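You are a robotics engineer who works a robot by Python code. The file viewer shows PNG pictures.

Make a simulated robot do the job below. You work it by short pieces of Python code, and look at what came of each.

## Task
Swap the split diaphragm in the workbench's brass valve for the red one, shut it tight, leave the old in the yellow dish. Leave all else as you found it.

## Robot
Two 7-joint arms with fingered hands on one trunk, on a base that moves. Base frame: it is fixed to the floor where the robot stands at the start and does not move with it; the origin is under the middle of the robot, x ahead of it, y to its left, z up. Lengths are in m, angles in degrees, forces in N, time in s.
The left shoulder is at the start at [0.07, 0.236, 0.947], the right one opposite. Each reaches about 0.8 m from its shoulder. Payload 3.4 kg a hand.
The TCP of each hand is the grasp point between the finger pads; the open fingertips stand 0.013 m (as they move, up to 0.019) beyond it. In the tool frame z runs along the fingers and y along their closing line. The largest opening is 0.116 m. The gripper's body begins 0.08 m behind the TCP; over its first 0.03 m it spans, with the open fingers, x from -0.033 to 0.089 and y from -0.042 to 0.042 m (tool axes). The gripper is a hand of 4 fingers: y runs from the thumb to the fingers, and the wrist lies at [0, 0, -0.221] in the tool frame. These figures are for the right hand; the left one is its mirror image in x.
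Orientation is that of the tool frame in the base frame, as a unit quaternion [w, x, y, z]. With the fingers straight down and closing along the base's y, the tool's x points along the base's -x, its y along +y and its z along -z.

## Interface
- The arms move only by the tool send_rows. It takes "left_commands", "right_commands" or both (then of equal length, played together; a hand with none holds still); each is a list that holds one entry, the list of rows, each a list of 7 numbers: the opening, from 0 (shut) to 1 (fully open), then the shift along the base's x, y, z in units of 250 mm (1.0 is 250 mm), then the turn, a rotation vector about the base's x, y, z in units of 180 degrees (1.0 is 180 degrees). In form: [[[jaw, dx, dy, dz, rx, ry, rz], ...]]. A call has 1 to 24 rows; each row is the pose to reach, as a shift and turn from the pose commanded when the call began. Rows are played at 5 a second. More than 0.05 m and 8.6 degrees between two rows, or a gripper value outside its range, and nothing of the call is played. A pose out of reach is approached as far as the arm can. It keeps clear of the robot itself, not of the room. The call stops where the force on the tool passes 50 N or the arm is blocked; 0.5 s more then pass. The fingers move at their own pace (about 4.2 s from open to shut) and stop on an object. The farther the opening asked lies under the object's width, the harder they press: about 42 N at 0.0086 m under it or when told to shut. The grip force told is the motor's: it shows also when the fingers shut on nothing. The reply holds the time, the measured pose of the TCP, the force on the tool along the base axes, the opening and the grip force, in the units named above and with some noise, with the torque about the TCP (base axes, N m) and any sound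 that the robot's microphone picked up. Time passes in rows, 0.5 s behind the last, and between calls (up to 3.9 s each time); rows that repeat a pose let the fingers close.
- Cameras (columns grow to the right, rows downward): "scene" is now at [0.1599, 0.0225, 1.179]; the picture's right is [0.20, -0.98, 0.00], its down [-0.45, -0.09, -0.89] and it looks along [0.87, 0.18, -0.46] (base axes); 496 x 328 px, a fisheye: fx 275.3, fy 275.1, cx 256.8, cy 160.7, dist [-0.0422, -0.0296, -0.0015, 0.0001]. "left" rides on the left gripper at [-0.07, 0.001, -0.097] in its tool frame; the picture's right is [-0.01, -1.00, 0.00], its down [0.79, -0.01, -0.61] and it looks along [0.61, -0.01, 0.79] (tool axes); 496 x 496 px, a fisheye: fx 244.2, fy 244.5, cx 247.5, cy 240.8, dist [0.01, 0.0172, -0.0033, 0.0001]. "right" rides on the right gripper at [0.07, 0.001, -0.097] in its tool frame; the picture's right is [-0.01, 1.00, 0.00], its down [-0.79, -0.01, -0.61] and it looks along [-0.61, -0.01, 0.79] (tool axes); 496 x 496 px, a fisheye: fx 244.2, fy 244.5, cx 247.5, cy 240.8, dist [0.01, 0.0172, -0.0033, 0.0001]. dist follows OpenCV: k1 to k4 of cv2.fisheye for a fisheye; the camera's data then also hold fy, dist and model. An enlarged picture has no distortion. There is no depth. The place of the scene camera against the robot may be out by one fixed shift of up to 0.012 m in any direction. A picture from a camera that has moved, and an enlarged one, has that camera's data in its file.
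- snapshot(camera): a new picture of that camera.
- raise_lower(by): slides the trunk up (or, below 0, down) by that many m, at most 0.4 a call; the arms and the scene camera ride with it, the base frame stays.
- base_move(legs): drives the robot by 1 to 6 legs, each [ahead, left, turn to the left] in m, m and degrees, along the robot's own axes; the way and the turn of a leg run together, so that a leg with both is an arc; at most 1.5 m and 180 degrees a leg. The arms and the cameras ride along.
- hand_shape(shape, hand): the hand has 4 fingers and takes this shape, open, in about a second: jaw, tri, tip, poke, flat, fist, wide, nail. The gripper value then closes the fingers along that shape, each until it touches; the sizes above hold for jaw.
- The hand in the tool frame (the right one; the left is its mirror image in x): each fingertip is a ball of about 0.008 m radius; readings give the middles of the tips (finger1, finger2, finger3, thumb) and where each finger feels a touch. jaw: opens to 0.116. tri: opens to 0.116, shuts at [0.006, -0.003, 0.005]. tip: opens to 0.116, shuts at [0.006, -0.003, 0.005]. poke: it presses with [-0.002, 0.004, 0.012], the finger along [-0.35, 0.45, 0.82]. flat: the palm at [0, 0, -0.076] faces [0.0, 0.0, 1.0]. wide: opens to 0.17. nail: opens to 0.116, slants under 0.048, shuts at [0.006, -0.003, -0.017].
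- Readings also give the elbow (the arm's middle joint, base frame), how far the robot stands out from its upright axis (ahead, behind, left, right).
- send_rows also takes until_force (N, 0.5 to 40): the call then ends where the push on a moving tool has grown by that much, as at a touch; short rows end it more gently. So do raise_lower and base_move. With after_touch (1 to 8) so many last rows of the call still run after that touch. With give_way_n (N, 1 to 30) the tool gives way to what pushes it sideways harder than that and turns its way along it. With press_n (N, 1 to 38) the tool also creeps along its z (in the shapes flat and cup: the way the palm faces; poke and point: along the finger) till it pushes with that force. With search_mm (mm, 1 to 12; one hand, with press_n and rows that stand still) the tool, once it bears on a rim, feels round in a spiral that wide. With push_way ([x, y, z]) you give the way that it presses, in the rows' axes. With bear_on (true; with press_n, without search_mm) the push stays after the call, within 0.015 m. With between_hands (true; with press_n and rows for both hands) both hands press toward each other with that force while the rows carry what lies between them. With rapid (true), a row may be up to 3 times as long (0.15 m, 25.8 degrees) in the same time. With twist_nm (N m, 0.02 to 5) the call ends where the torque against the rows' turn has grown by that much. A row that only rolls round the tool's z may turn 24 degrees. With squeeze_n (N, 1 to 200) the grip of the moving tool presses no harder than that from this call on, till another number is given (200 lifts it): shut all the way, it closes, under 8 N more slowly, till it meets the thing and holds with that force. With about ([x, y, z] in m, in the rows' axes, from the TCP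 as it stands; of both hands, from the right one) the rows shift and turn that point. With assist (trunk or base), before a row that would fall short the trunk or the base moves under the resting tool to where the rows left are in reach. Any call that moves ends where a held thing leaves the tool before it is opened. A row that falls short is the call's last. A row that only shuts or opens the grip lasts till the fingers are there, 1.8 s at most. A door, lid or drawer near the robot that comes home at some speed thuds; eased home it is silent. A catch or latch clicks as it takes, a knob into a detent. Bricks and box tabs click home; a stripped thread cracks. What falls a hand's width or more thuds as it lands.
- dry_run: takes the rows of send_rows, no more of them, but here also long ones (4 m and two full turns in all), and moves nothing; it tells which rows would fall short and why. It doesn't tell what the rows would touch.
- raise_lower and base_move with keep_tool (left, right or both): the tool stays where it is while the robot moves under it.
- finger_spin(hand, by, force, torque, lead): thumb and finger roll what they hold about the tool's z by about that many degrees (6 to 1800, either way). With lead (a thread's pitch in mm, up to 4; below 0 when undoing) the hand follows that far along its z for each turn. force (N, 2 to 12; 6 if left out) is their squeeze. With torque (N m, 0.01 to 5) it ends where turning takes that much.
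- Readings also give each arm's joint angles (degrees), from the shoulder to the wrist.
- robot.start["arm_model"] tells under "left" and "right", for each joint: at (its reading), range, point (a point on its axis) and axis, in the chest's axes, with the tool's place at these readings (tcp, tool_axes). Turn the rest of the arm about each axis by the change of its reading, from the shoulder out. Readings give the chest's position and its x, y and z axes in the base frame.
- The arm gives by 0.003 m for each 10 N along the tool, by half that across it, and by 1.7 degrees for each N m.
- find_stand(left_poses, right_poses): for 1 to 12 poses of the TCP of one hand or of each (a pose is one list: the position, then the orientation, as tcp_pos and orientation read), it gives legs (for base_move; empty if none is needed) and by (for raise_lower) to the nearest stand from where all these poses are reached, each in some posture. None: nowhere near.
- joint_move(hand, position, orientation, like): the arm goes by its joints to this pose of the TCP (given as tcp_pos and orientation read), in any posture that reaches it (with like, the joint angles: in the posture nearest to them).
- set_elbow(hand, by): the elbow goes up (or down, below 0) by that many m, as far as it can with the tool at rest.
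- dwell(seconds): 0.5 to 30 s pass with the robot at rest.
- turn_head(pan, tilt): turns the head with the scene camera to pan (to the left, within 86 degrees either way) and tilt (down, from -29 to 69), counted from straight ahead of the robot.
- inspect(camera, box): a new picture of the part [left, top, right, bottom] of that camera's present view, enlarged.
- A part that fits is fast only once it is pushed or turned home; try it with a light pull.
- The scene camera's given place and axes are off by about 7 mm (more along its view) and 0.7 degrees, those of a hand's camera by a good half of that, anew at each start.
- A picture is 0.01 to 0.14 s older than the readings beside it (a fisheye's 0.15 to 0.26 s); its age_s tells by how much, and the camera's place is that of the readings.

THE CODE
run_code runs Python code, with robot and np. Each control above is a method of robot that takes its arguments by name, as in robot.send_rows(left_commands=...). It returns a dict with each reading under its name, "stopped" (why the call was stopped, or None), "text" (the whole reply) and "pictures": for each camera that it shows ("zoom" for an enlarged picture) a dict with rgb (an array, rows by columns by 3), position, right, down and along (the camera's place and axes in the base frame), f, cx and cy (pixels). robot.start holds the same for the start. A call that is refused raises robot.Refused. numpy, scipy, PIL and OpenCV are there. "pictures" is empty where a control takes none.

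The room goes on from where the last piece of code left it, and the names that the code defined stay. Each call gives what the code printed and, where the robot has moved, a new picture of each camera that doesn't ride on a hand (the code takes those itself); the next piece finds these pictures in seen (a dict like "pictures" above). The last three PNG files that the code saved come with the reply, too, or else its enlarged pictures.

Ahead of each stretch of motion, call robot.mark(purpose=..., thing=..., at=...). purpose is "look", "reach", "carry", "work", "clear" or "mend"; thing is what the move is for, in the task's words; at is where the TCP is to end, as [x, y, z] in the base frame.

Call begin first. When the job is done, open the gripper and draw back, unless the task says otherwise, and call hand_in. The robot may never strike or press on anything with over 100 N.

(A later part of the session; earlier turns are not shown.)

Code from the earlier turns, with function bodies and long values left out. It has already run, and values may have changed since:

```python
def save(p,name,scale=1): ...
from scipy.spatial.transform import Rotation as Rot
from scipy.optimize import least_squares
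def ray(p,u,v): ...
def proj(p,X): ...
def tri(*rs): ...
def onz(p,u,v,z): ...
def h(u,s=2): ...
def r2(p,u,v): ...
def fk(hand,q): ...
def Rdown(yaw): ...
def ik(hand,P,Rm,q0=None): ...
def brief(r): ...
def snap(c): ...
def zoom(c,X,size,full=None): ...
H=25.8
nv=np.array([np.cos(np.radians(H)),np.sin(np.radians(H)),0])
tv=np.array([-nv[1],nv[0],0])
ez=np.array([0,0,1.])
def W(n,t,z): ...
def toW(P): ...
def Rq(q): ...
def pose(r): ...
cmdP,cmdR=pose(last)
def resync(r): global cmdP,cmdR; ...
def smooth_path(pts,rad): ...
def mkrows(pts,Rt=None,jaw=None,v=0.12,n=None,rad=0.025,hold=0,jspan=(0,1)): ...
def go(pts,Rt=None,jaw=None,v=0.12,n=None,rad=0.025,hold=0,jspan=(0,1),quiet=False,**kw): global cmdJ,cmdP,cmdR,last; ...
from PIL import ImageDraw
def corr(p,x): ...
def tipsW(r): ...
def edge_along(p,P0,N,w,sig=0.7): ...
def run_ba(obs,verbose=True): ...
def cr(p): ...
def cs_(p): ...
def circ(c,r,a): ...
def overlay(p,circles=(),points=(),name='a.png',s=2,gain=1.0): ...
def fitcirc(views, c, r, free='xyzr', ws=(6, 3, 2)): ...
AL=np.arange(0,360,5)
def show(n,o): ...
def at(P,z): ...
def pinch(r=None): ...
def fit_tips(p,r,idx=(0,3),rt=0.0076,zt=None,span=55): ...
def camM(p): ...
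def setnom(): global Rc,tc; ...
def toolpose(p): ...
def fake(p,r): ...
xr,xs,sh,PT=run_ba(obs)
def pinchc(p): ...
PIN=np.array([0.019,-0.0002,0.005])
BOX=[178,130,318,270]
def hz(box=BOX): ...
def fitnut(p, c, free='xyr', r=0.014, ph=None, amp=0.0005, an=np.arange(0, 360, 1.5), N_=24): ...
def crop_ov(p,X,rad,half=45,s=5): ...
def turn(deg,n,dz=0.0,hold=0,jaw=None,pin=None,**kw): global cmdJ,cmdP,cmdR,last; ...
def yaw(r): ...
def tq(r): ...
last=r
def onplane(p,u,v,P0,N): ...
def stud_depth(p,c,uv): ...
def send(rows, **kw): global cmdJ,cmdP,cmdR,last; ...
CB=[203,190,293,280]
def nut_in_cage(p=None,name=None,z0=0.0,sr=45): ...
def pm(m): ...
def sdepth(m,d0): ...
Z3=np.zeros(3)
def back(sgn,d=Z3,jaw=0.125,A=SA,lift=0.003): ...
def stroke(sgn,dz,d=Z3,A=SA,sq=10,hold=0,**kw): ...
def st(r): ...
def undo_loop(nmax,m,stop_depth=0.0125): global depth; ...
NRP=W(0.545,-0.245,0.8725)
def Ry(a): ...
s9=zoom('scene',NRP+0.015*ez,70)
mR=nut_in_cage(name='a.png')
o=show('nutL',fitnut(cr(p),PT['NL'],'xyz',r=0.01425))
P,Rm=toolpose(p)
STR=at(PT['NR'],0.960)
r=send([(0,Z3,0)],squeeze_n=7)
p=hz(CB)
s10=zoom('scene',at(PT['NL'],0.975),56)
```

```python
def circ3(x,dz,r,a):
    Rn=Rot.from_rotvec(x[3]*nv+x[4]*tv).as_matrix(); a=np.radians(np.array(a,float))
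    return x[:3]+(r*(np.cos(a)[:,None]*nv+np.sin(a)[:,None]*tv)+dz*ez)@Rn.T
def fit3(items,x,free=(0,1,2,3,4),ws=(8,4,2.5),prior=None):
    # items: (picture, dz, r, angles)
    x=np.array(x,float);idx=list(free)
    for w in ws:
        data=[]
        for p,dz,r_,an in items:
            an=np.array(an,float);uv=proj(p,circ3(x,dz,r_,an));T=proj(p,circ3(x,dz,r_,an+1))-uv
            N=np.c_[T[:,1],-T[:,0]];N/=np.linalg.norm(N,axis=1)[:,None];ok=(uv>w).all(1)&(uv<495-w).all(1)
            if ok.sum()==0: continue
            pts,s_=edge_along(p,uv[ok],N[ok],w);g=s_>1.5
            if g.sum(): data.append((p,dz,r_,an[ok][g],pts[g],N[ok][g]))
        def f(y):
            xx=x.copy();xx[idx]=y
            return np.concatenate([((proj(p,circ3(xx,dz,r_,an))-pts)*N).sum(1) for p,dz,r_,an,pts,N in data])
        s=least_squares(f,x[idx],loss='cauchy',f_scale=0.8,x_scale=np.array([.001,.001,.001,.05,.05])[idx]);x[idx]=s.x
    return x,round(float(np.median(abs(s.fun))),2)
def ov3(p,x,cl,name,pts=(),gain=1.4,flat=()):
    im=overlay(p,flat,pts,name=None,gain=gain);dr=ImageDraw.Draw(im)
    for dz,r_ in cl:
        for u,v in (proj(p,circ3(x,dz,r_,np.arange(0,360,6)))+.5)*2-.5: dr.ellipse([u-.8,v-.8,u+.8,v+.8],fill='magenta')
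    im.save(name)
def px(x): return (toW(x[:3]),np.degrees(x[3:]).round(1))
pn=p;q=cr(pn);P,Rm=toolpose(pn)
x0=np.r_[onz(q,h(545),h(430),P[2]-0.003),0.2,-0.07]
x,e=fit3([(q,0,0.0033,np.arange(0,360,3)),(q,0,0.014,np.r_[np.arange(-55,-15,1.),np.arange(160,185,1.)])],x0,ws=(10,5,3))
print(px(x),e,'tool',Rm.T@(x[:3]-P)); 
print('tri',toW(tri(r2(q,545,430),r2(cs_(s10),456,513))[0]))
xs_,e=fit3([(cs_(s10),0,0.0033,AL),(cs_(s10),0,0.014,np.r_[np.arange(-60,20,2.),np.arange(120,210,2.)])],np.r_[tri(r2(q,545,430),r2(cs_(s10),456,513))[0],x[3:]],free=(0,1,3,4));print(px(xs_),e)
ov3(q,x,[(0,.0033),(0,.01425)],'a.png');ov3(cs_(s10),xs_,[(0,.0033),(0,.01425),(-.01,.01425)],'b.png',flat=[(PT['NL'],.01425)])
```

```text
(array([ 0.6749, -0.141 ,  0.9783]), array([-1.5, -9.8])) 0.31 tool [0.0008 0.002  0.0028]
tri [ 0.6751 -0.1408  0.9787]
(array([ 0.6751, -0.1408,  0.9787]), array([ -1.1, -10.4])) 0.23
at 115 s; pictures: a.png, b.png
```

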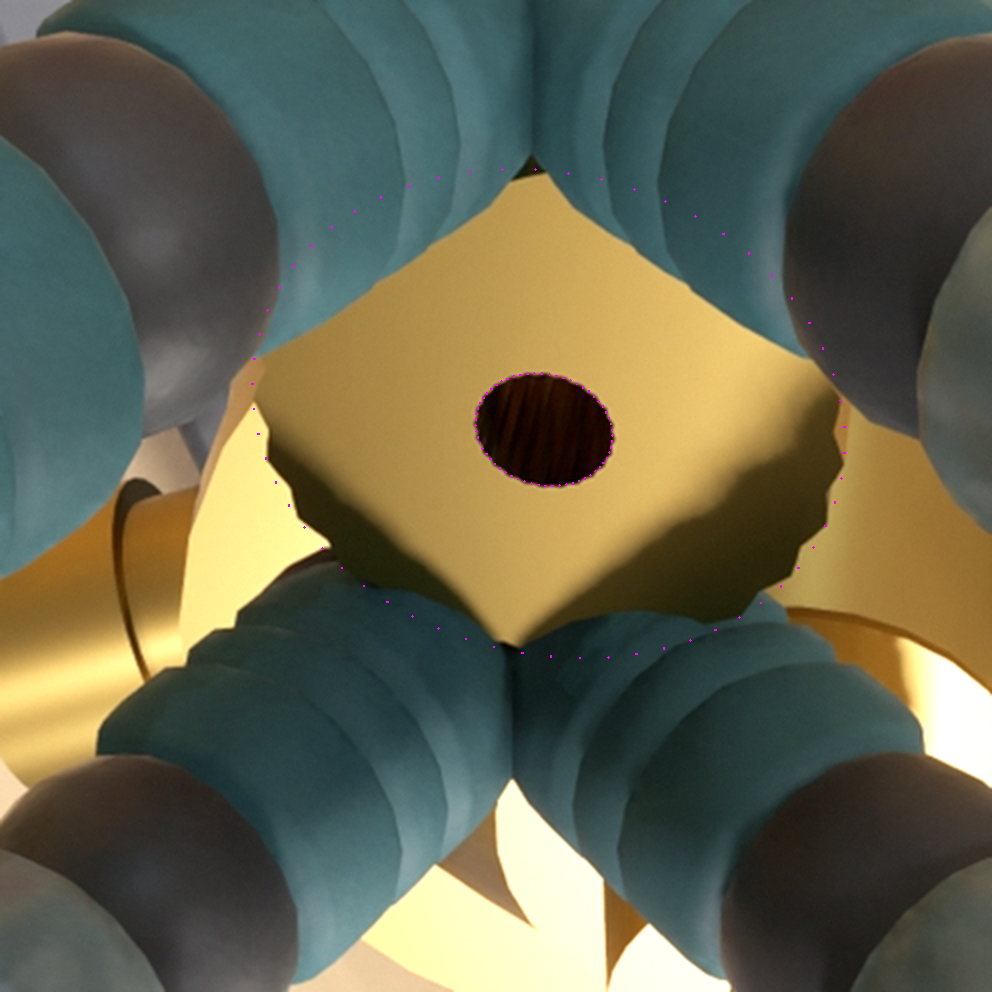

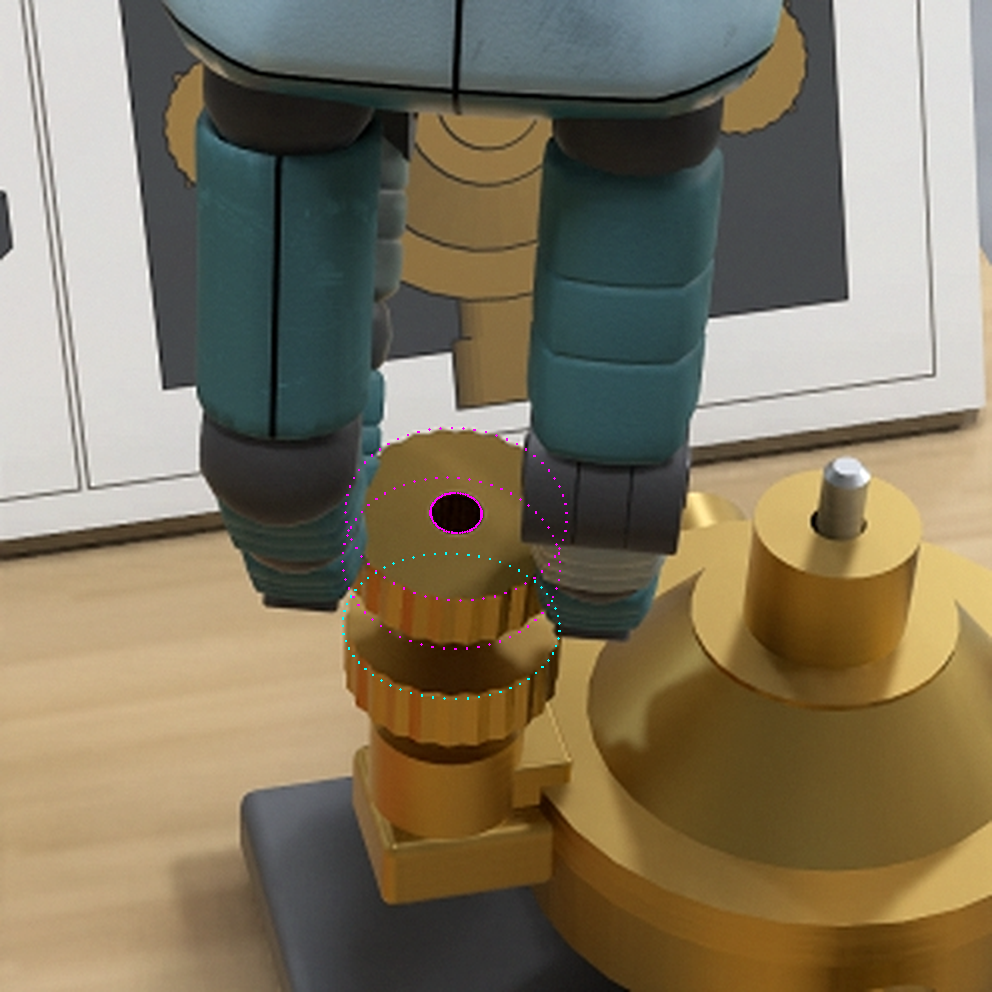

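```python
pt=Rm.T@(x[:3]-P); ax=Rm.T@Rot.from_rotvec(x[3]*nv+x[4]*tv).apply(ez)
def level(R0_,ax):
    a=R0_@ax; c=np.cross(a,ez); return Rot.from_rotvec(c/np.linalg.norm(c)*np.arcsin(np.linalg.norm(c))).as_matrix()@R0_
Rt=level(Ry(-20),ax)
T=W(0.6708,-0.2450,0.979)-Rt@pt
r=go([at(cmdP,1.012),at(T,1.012),T],Rt=Rt,v=0.08,rad=0.025,hold=1)
pn=hz(CB);q=cr(pn);P,Rm=toolpose(pn); s11=zoom('scene',at(PT['NR'],0.965),56); pw=hz([168,140,328,300])
x,e=fit3([(q,0,0.0033,np.arange(0,360,3)),(q,0,0.014,np.r_[np.arange(-55,-15,1.),np.arange(160,185,1.)])],np.r_[P+Rm@pt,0,0],ws=(10,5,3))
print(px(x),e,'tool',Rm.T@(x[:3]-P))
ov3(cr(pw),x,[(0,.0033),(0,.01425)],'a.png',flat=[(at(PT['boss'],0.9365),0.0407),(at(PT['NR'],0.947),0.0105)]);ov3(cs_(s11),x,[(0,.0033),(0,.01425),(-.009,.01425)],'b.png',pts=[STR])
```

```text
clock: 117.1
right_tcp_pos: [0.7106, 0.0701, 0.9828]
right_orientation: [-0.047, 0.668, 0.739, -0.074]
right_force: [-0.4, 0.1, -0.2]
right_moment: [-0.05, 0.04, 0.02]
right_opening: 0.0
right_finger_force: 6.6
right_shape: tip
right_fingertips: [[0.0189, 0.0054, 0.0042], [-0.0188, 0.0035, 0.0033], [-0.0187, -0.0037, 0.0032], [0.0198, -0.002, 0.0035]]
right_touch: [[0.0131, 0.0035, 0.004], [-0.0132, 0.0025, 0.0033], [-0.0132, -0.0025, 0.0031], [0.0136, -0.0007, 0.0031]]
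right_joint angles: [103.7, 43.1, -90.8, 80.9, 106.4, -106.4, 59.8]
right joints allow a turn about the tool's z of: [110.0, -230.0]
robot x, y, heading: [0.1652, 0.067, 25.8]
chest position: [0.1625, 0.0665, 1.093]
W: [ 0.6703 -0.2462  0.9828] cmd [ 0.6692 -0.2452  0.9821]
(array([ 0.6786, -0.2362,  0.9978]), array([  9.3, -18.8])) 1.08 tool [ 0.0126  0.0018 -0.0157]
at 117 s; pictures: scene, a.png, b.png
```

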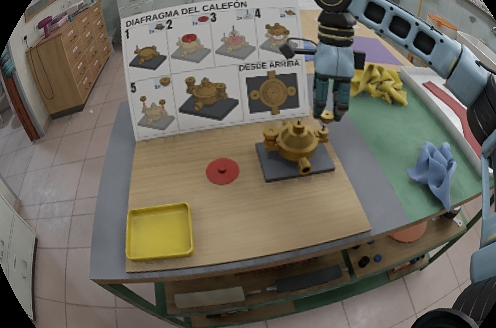

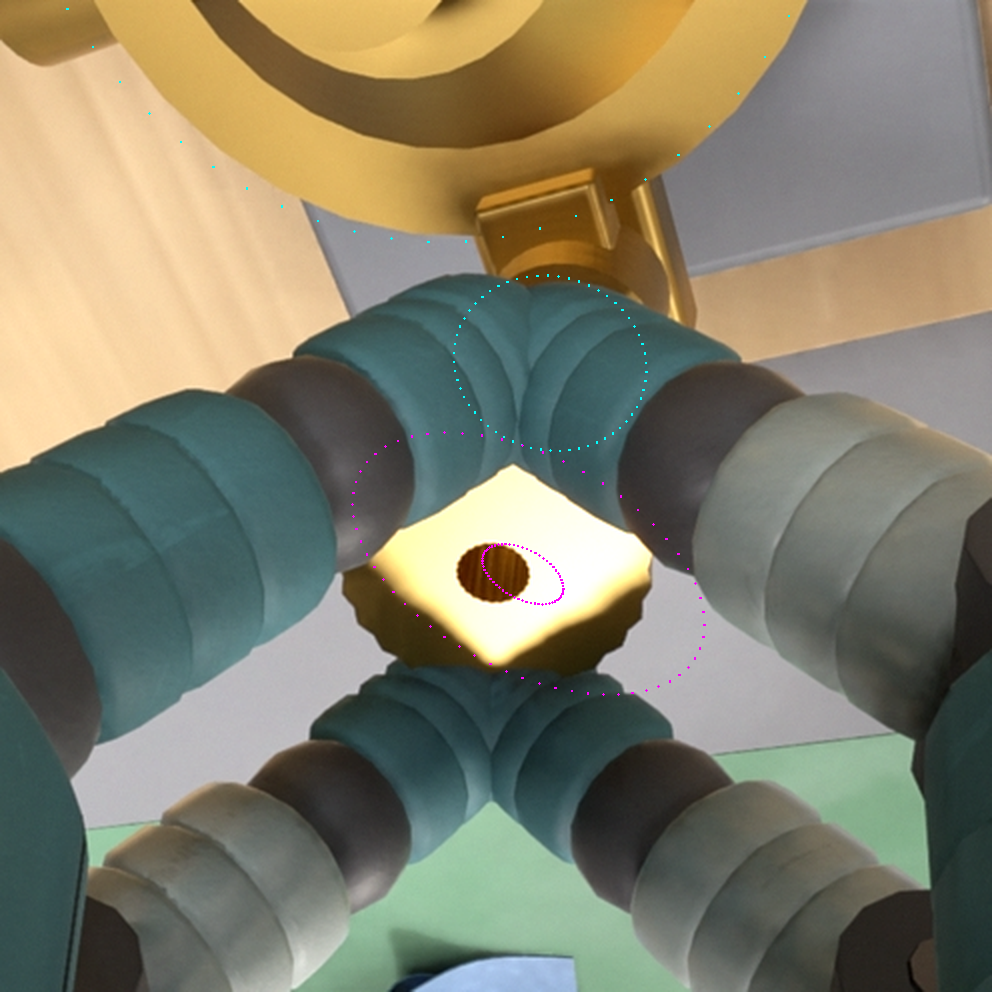

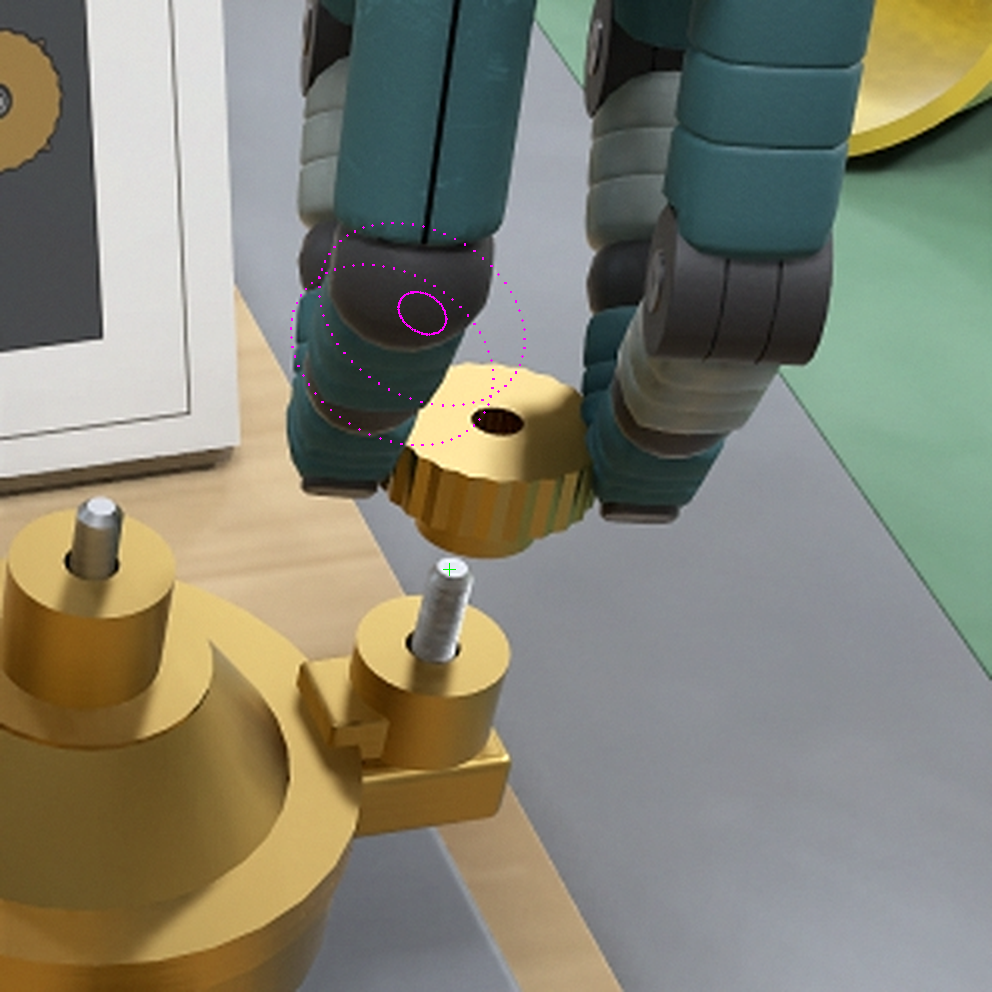

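```python
x0=np.r_[onz(cr(pw),h(493),h(573),P[2]-0.002),0.0,0.15]
x,e=fit3([(q,0,0.0033,np.arange(0,360,3)),(q,0,0.014,np.r_[np.arange(-55,-15,1.),np.arange(165,200,1.)])],x0,ws=(10,5,3))
print(px(x),e,'tool',Rm.T@(x[:3]-P))
of=show('flange',fitcirc([(cr(pw),np.r_[np.arange(185,255,2.),np.arange(290,340,2.)])],at(PT['boss'],0.9365)+W(.002,0,0),0.0405,'xyz',ws=(10,5,3)))
print('tri',toW(tri(r2(cr(pw),493,573),r2(cs_(s11),497,421))[0]))
ov3(cr(pw),x,[(0,.0033),(0,.01425)],'a.png',flat=[(of[0],0.0405)],gain=1);ov3(cs_(s11),x,[(0,.0033),(0,.01425),(-.009,.01425),(-.015,.008)],'b.png',pts=[STR],gain=1.2)
```

```text
(array([ 0.6698, -0.2455,  0.9825]), array([1.5, 5.1])) 0.4 tool [ 0.0013 -0.0006  0.0006]
flange [ 0.6721 -0.1931  0.9326] r 0.0405 res 0.2 49
tri [ 0.6704 -0.2451  0.9844]
at 117 s; pictures: a.png, b.png
```

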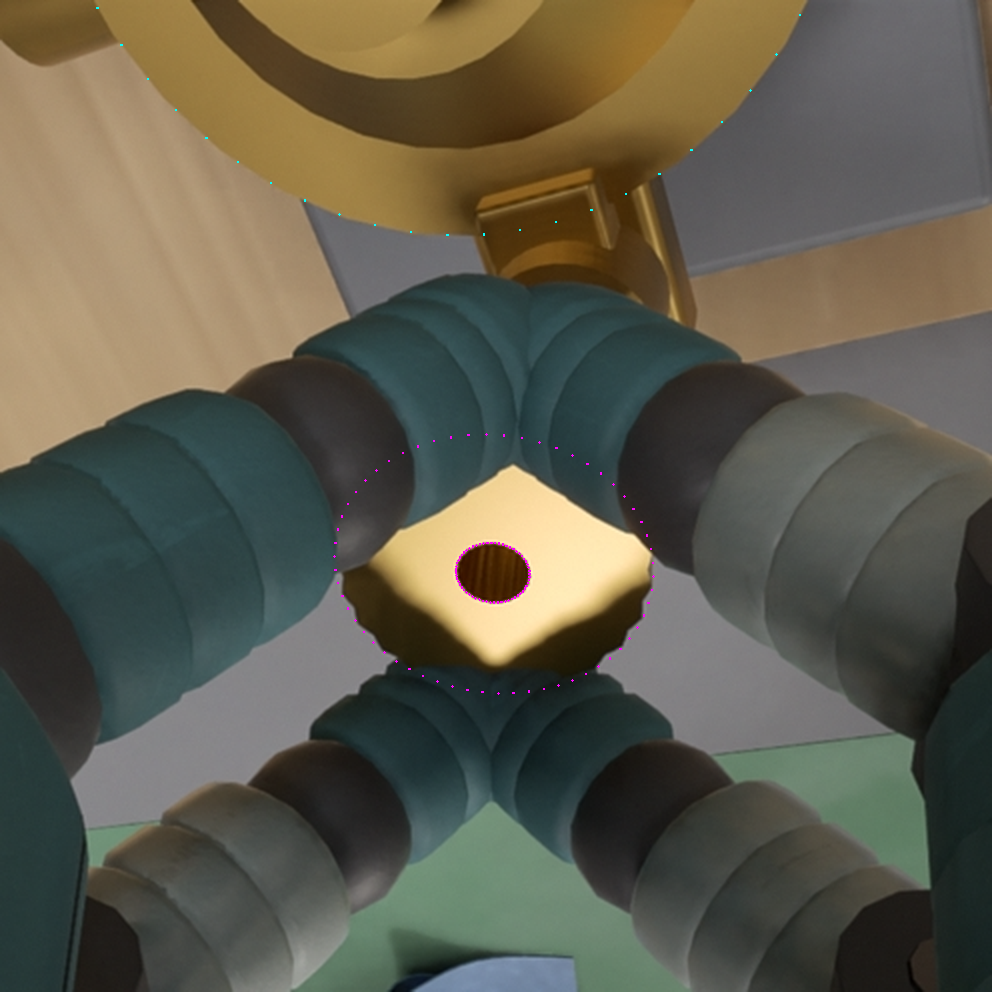

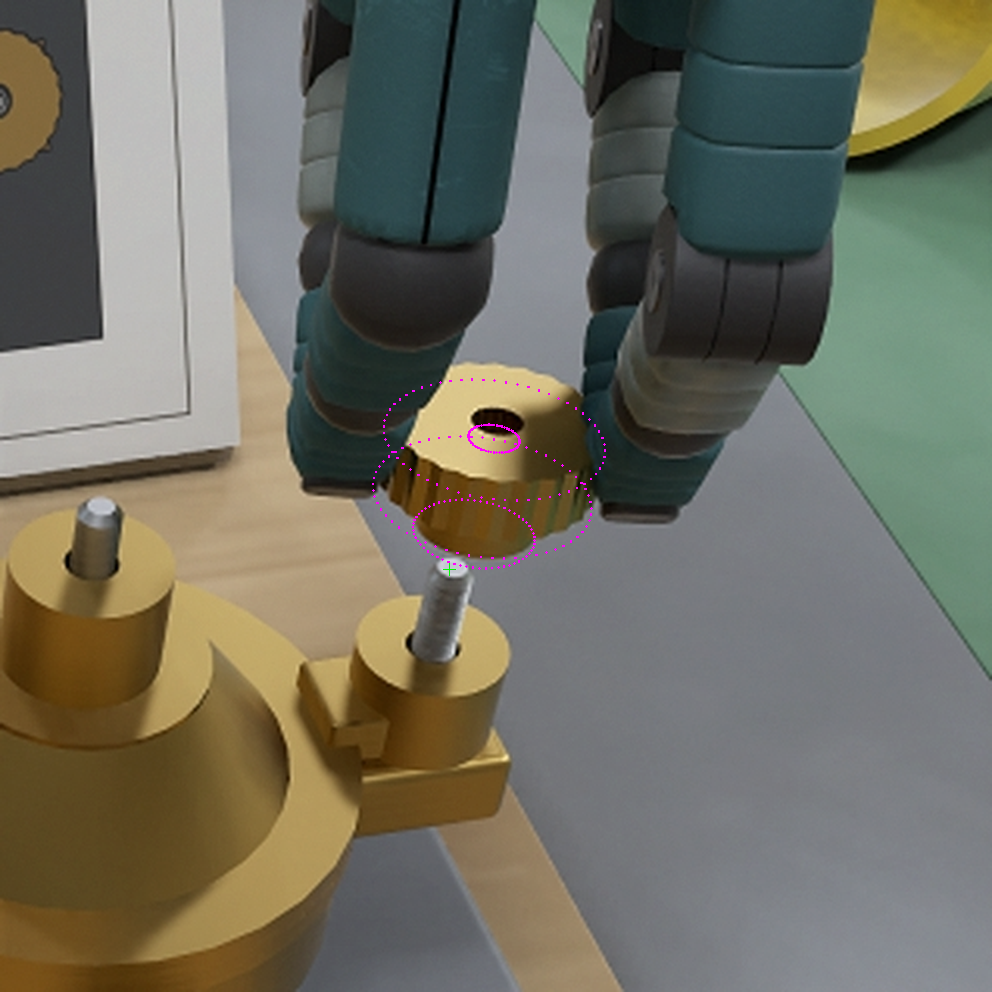

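```python
ax=Rm.T@Rot.from_rotvec(x[3]*nv+x[4]*tv).apply(ez); pb=Rm.T@(x[:3]-P)-0.012*ax
Rt=Ry(-20)
stud=of[0]+(PT['NR']-PT['boss']); stud[2]=0.957
d=(stud+0.005*ez-Rt@pb)-P
r=go([cmdP+d],Rt=Rt,n=4,quiet=True); st(r)
r=go([cmdP-0.012*ez],n=7,until_force=2.5)
pn=hz(CB); s12=zoom('scene',at(PT['NR'],0.965),56); save(pn,'a.png',2); save(s12,'b.png',2)
```

```text
118.3 None P [ 0.6707 -0.2454  0.9749] F [-0.1  0.7  0. ] M [0.01, -0.02, -0.01] op 0.0 7.1 j7 64.5 []
clock: 120.2
right_tcp_pos: [0.7116, 0.071, 0.9636]
right_orientation: [-0.003, 0.67, 0.743, -0.003]
right_force: [0.5, 1.5, 0.1]
right_moment: [-0.03, -0.03, 0.02]
right_opening: 0.0
right_finger_force: 7.0
right_shape: tip
right_fingertips: [[0.0191, 0.0062, 0.0044], [-0.0192, 0.0016, 0.0031], [-0.0187, -0.0041, 0.0028], [0.02, -0.0005, 0.0039]]
right_touch: [[0.0126, 0.0042, 0.0045], -, -, [0.0141, -0.001, 0.0031]]
right_joint angles: [102.9, 48.9, -90.7, 93.1, 99.4, -98.6, 64.5]
right joints allow a turn about the tool's z of: [110.0, -230.0]
robot x, y, heading: [0.1652, 0.067, 25.8]
chest position: [0.1625, 0.0665, 1.093]
stopped in row 7 (right hand): the force on the tool changed by as much as was asked; the commanded pose now lies on the row's line, as far along as the tool got
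W: [ 0.6716 -0.2458  0.9636] cmd [ 0.6716 -0.2458  0.9636]
at 120 s; pictures: scene, a.png, b.png
```

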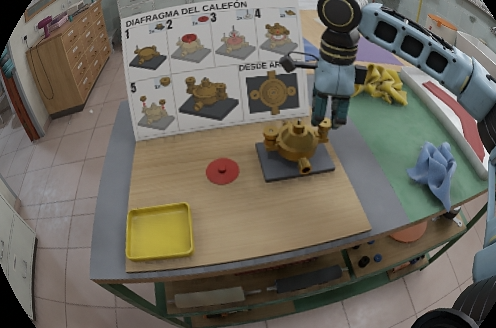

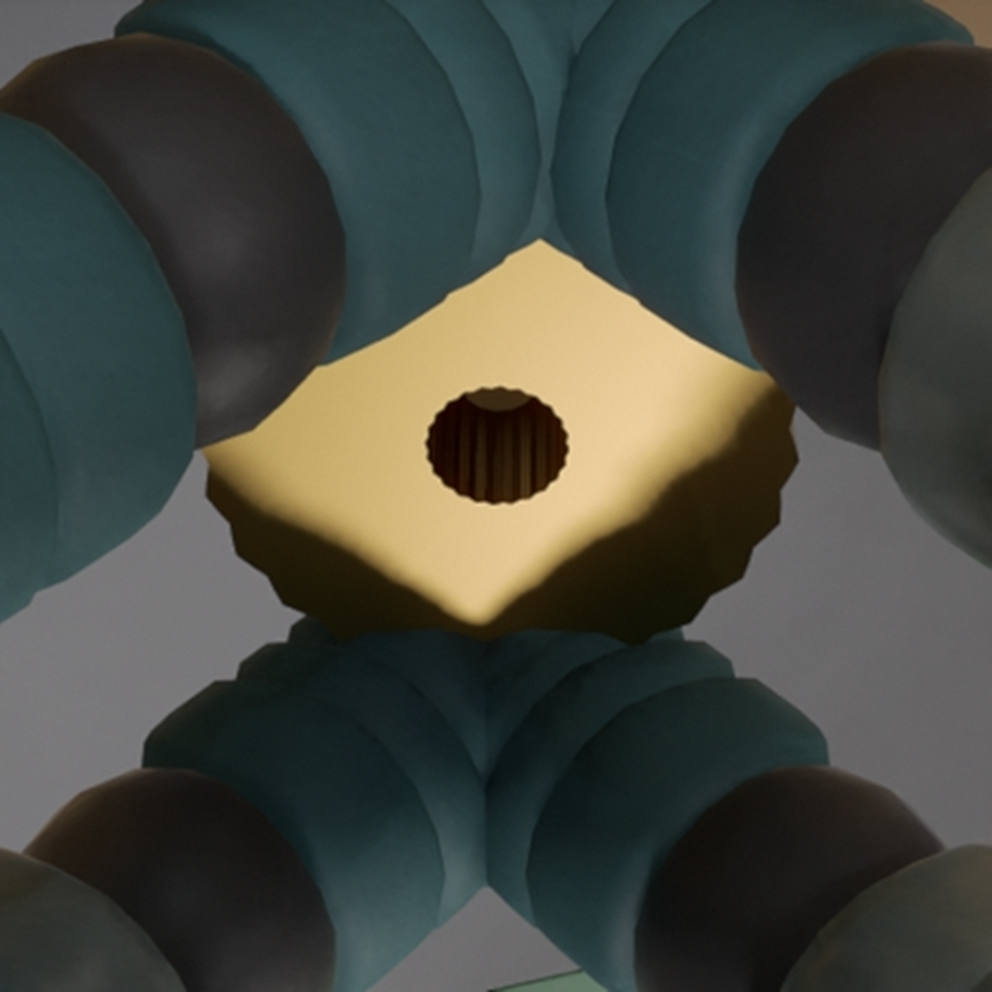

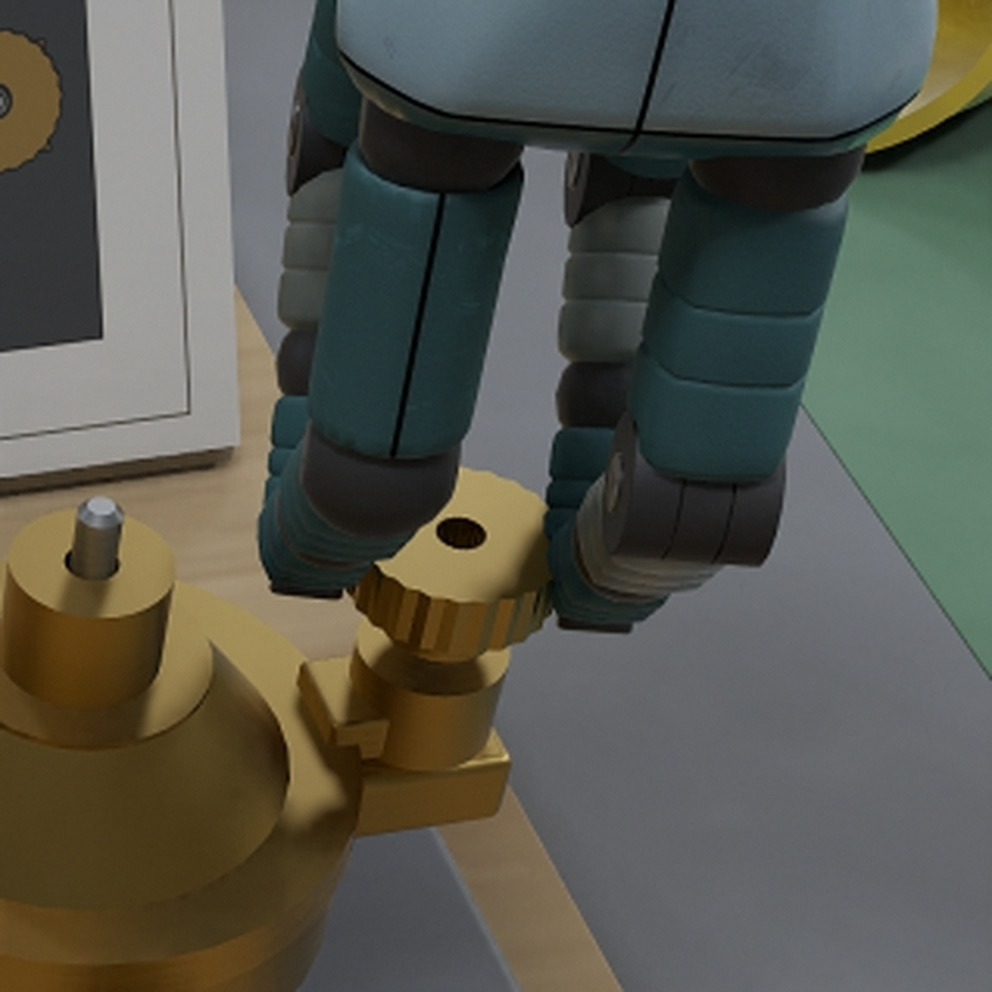

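```python
r=send([(0.33,Z3,0)]); brief(r)
p=hz(CB); q=cr(p); P,Rm=toolpose(p)
m=nut_in_cage(p,z0=0.001); pm(m)
x,e=fit3([(q,0,0.0033,np.arange(0,360,3)),(q,0,0.014,np.arange(0,360,2.))],np.r_[m['c'],0,0],ws=(10,5,3)); print(px(x),e,Rm.T@(x[:3]-P))
ov3(q,x,[(0,.0033),(0,.01425),(-.009,.01425)],'a.png',gain=1)
```

```text
clock: 121.3
right_tcp_pos: [0.7103, 0.0697, 0.9642]
right_orientation: [-0.004, 0.67, 0.743, -0.002]
right_force: [-0.2, 0.0, 0.4]
right_mean force: [0.32, 0.72, -0.43]
right_moment: [0.03, -0.02, 0.02]
right_opening: 0.0381
right_finger_force: 0.1
right_shape: tip
right_fingertips: [[0.019, 0.0273, 0.005], [-0.0187, 0.027, 0.0057], [-0.0192, -0.0275, 0.0054], [0.0191, -0.0275, 0.005]]
right_joint angles: [102.9, 49.2, -90.6, 93.4, 99.4, -98.7, 64.5]
right joints allow a turn about the tool's z of: [110.0, -230.0]
robot x, y, heading: [0.1651, 0.067, 25.8]
chest position: [0.1623, 0.0664, 1.093]
nut [ 0.6718 -0.245   0.9645] {'tool': array([0.0023, 0.0004, 0.0014]), 'off': array([ 0.0011,  0.0021, -0.0014]), 'res': 0.012, 'phrel': 12.3}
(array([ 0.6718, -0.2449,  0.9646]), array([-0.2,  0. ])) 0.61 [0.0024 0.0004 0.0013]
at 121 s; pictures: scene, a.png
```

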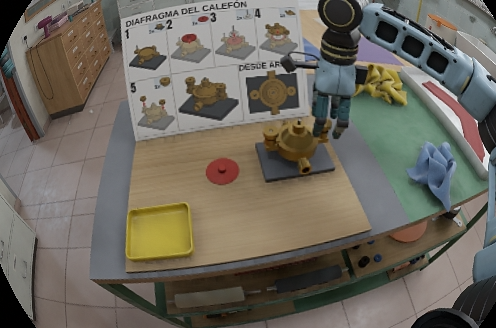

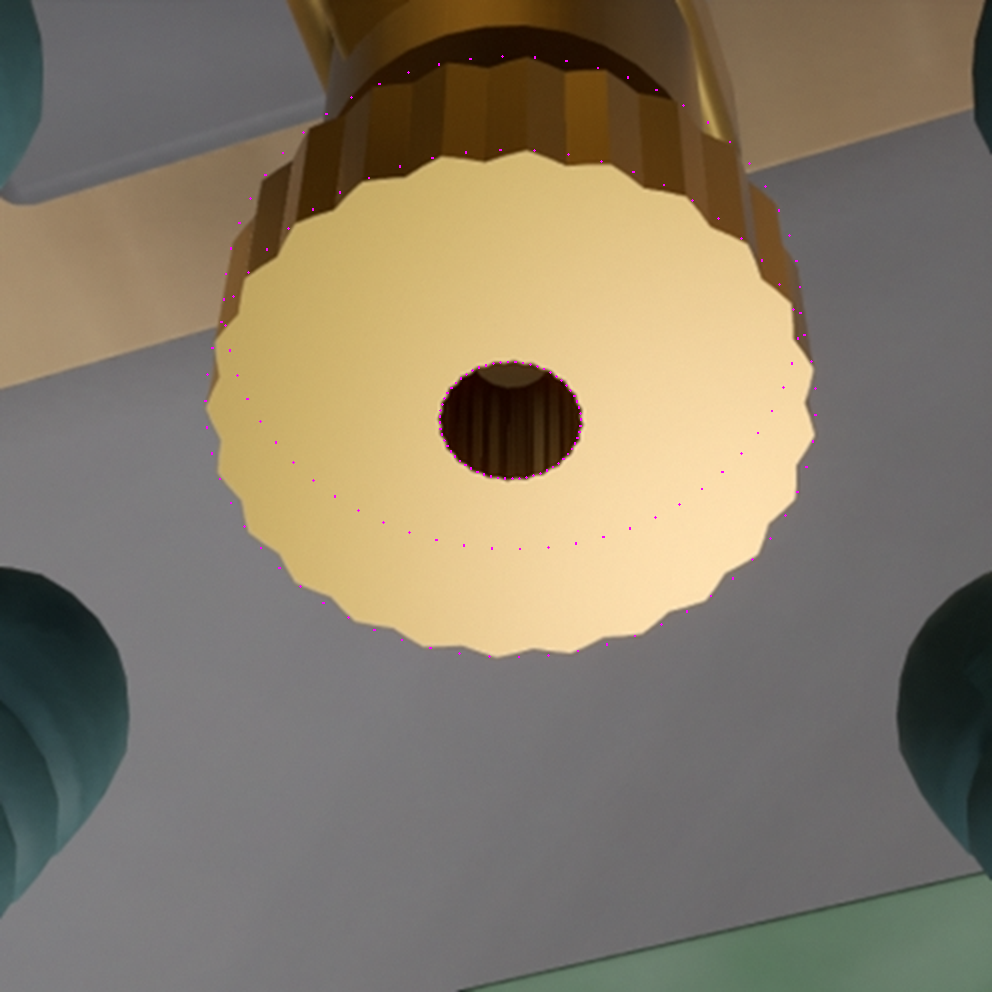

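```python
NUTT=np.array([0.0197,-0.0002,0.0])
resync(last); cmdR=Ry(-20)
d=x[:3]-(P+Rm@NUTT)
r=go([cmdP+d],n=4,quiet=True); st(r)
def nutfit(c,name=None,box=BOX):
    p=hz(box);q=cr(p);P,Rm=toolpose(p)
    c=fitcirc([(q,AL)],c,0.0033,'xy',ws=(16,8,3))[0]
    o=fitnut(q,c,'xyz',r=0.01425)
    x,e=fit3([(q,0,0.0033,np.arange(0,360,3)),(q,0,0.014,np.arange(0,360,2.))],np.r_[o[0],0,0],ws=(6,3))
    print('nut',px(x),e,'tool',Rm.T@(x[:3]-P),'flat',Rm.T@(o[0]-P),round(o[2],3),'ph',o[3])
    if name: ov3(q,x,[(0,.0033),(0,.01425)],name,gain=1.1)
    return dict(x=x,P=P,Rm=Rm,p=p,ph=o[3],res=o[2],c=o[0],tool=Rm.T@(x[:3]-P))
f=nutfit(x[:3]); e=f['Rm']@(f['tool']-NUTT); print(toW(e))
if np.linalg.norm(e)<0.003:
    r=send([(0,e*0.7,0),(0,e*0.7,0)]+[(0,e*0.7,0)]*4,squeeze_n=10); brief(r)
    f=nutfit(x[:3],'a.png')
```

```text
122.5 None P [ 0.664  -0.2619  0.9653] F [-0.5 -0.2  0. ] M [0.02, -0.01, 0.02] op 0.037 0.1 j7 63.2 []
nut (array([ 0.6705, -0.2466,  0.9652]), array([-0.2, -0.1])) 0.31 tool [ 0.0168 -0.0001  0.0002] flat [ 0.0168 -0.0001  0.0002] 0.016 ph 7.34
[-0.0009 -0.0027 -0.0002]
clock: 125.3
right_tcp_pos: [0.7136, 0.0505, 0.9635]
right_orientation: [-0.004, 0.67, 0.743, -0.002]
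right_force: [-1.9, -0.5, -0.5]
right_mean force: [-0.62, -0.2, 0.05]
right_moment: [0.0, 0.03, -0.01]
right_opening: 0.0163
right_finger_force: 8.8
right_shape: tip
right_fingertips: [[0.0185, 0.0199, 0.004], [-0.0193, 0.0067, 0.0045], [-0.0186, -0.0062, 0.0047], [0.019, -0.0194, 0.0038]]
right_touch: [[0.0187, 0.0138, 0.0043], -, -, [0.02, -0.0137, 0.0045]]
right_joint angles: [102.7, 52.4, -90.4, 95.0, 99.0, -99.0, 62.9]
right joints allow a turn about the tool's z of: [110.0, -230.0]
robot x, y, heading: [0.1652, 0.067, 25.8]
chest position: [0.1623, 0.0661, 1.093]
nut (array([ 0.671 , -0.2444,  0.9648]), array([-0.1,  0.3])) 0.38 tool [ 0.0208 -0.0002  0.0001] flat [ 0.0208 -0.0002  0.0001] 0.016 ph 7.41
at 125 s; pictures: scene, a.png
```

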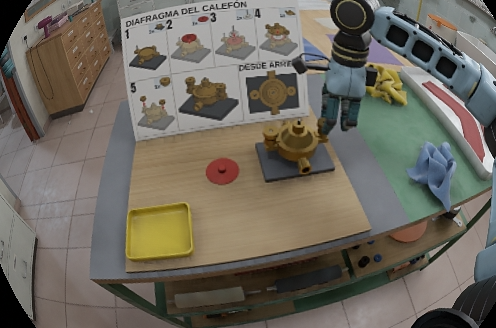

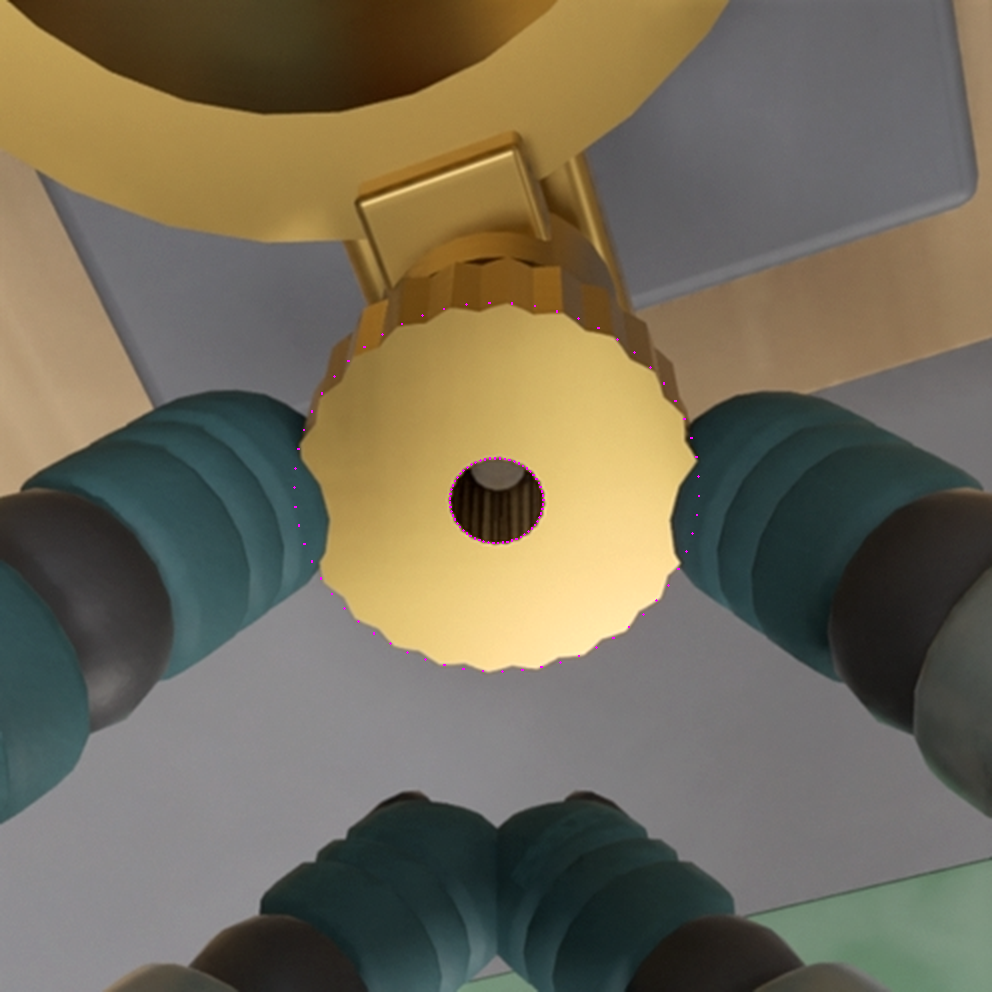

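```python
def turnlift(deg,up,**kw):
    global cmdP,cmdR,last
    ab=cmdR@PIN; nt=int(np.ceil(abs(deg)/7)); rows=[]
    for i in range(1,nt+1): rows.append([0,0,0,0.0004*i/nt/0.25,0,0,deg*i/nt/180])
    for z in np.r_[0.002,0.004,np.arange(0.008,up+1e-6,0.004)]: rows.append([0,0,0,float(z)/0.25,0,0,deg/180])
    r=robot.send_rows(right_commands=[rows],about=[float(a) for a in ab],**kw); last=r
    if r['stopped']: resync(r)
    else:
        Rz=Rot.from_euler('z',deg,degrees=True).as_matrix(); cmdP=cmdP+ab-Rz@ab+rows[-1][3]*0.25*ez; cmdR=Rz@cmdR
    return r
r=turnlift(20,0.02,until_force=4); brief(r)
p=hz(); save(p,'a.png',2); save(zoom('scene',at(PT['NR'],0.965),60),'b.png',2)
```

```text
clock: 127.5
right_tcp_pos: [0.7206, 0.0542, 0.9833]
right_orientation: [-0.003, 0.531, 0.847, -0.002]
right_force: [0.2, 0.0, -0.2]
right_moment: [0.03, 0.0, 0.01]
right_opening: 0.0063
right_finger_force: 0.1
right_shape: tip
right_fingertips: [[0.0194, 0.0151, 0.0039], [-0.0194, 0.0058, 0.0053], [-0.0195, -0.0069, 0.0049], [0.0186, -0.0152, 0.0047]]
right_joint angles: [103.0, 50.5, -87.7, 91.6, 99.0, -102.1, 42.0]
right joints allow a turn about the tool's z of: [130.0, -210.0]
robot x, y, heading: [0.1652, 0.067, 25.8]
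chest position: [0.1623, 0.0663, 1.093]
stopped in row 9 (right hand): the held thing left the tool; the commanded pose is now the measured one
at 128 s; pictures: scene, a.png, b.png
```

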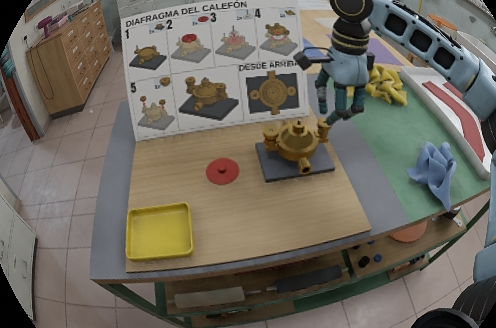

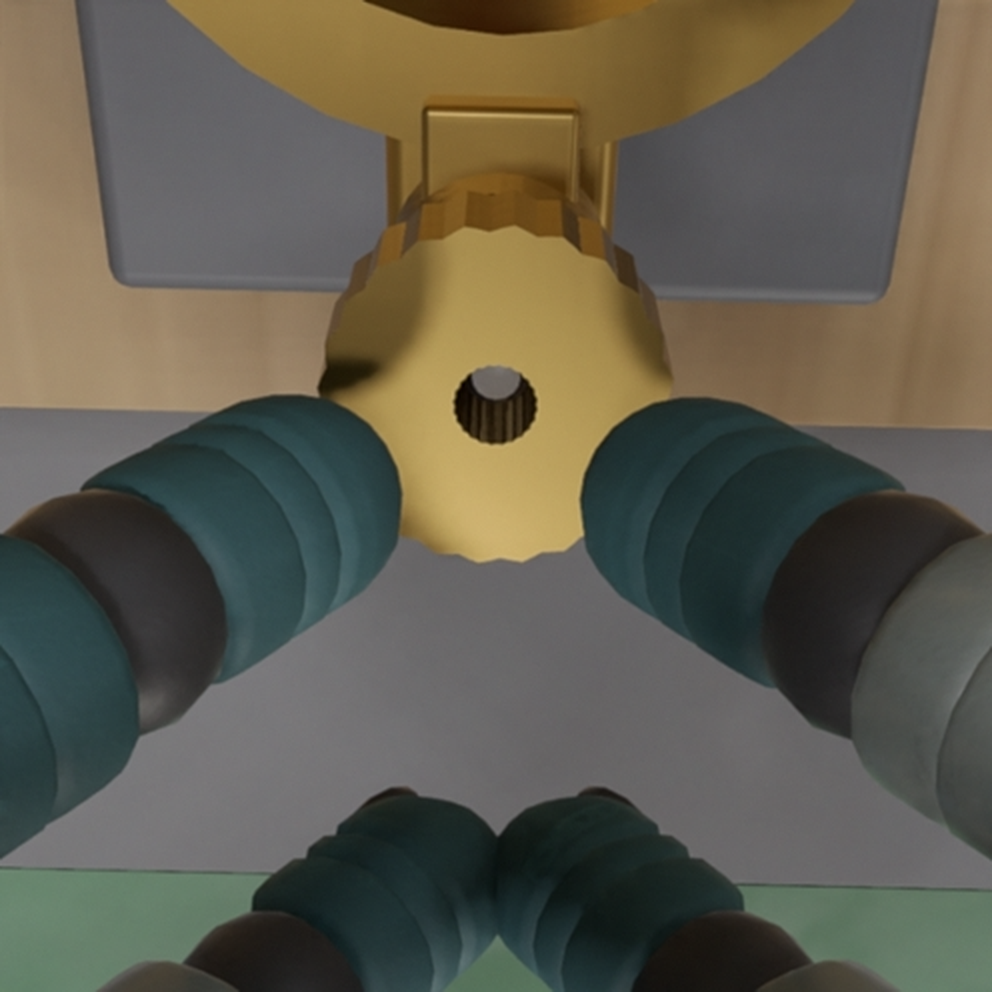

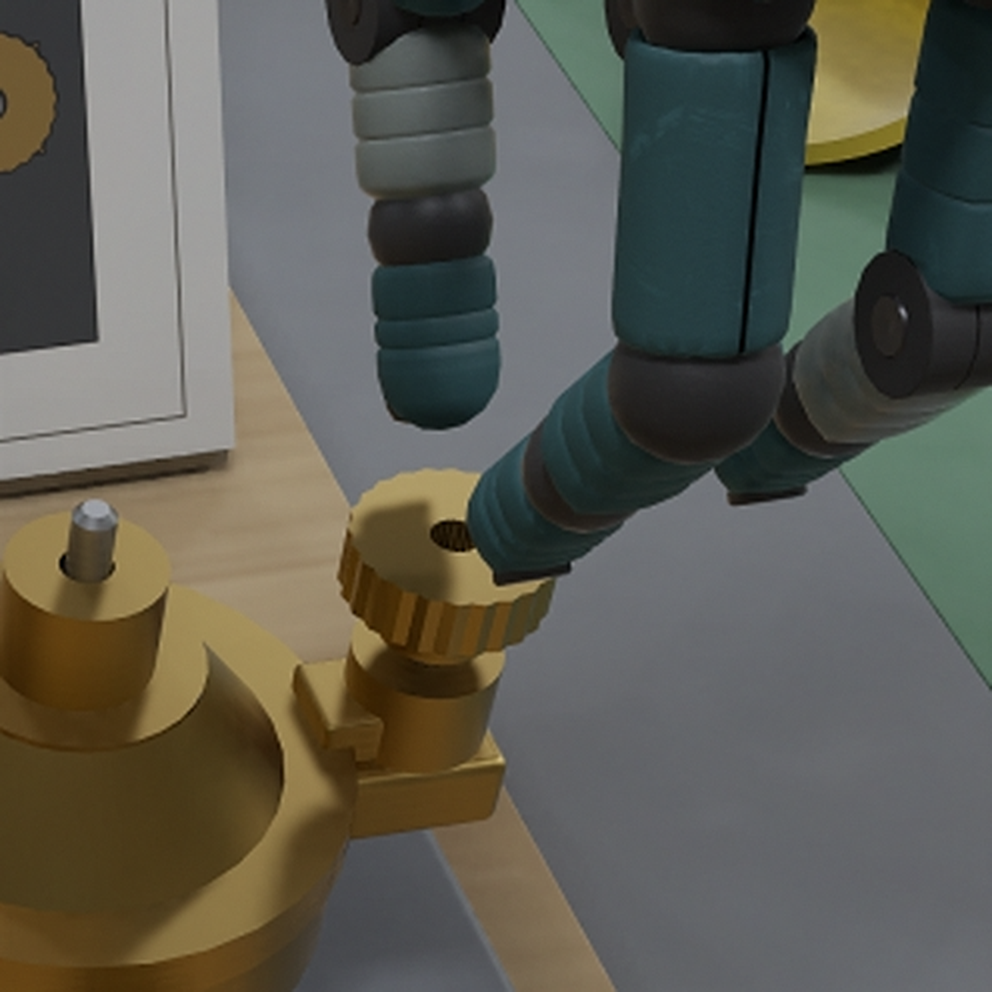

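```python
q=cr(p); c=fitcirc([(q,AL)],onz(q,h(496),h(405),0.965),0.0033,'xy')[0]; o=fitnut(q,c,'xyz',r=0.01425)
print(o,sdepth(dict(p=p,ay=0,c=o[0]),0.006), sdepth(dict(p=f['p'],ay=-20,c=f['c']),0.006))
gripR=np.array([0.7136,0.0505,0.9635])+Ry(-20)@np.array([0.0208,-0.0002,0.0001])   # nut top in reading coordinates
r=send([(0.33,Z3,0)])
T=gripR-Ry(-50)@NUTT
r=go([T+0.012*ez,T],Rt=Ry(-50),hold=2,rad=0.01,quiet=True); st(r)
f=nutfit(at(x[:3],0.965),'a.png'); e=f['Rm']@(f['tool']-NUTT); print(toW(e))
```

```text
(array([0.7105, 0.0715, 0.9673]), np.float64(0.01425), 0.03194917023072695, np.float64(9.33)) (np.float64(0.00594), 0.1) (np.float64(0.00598), 0.0)
130.9 None P [ 0.655  -0.2592  0.9638] F [-0.3 -0.3  0.1] M [-0.01, 0.02, 0.03] op 0.0378 0.1 j7 95.2 []
nut (array([ 0.6723, -0.2442,  0.9641]), array([ 0.6, -0.2])) 0.62 tool [ 0.0215 -0.0001 -0.0008] flat [ 0.0212 -0.0001 -0.0002] 0.015 ph 8.79
[0.0015 0.0011 0.0008]
at 131 s; pictures: scene, a.png
```

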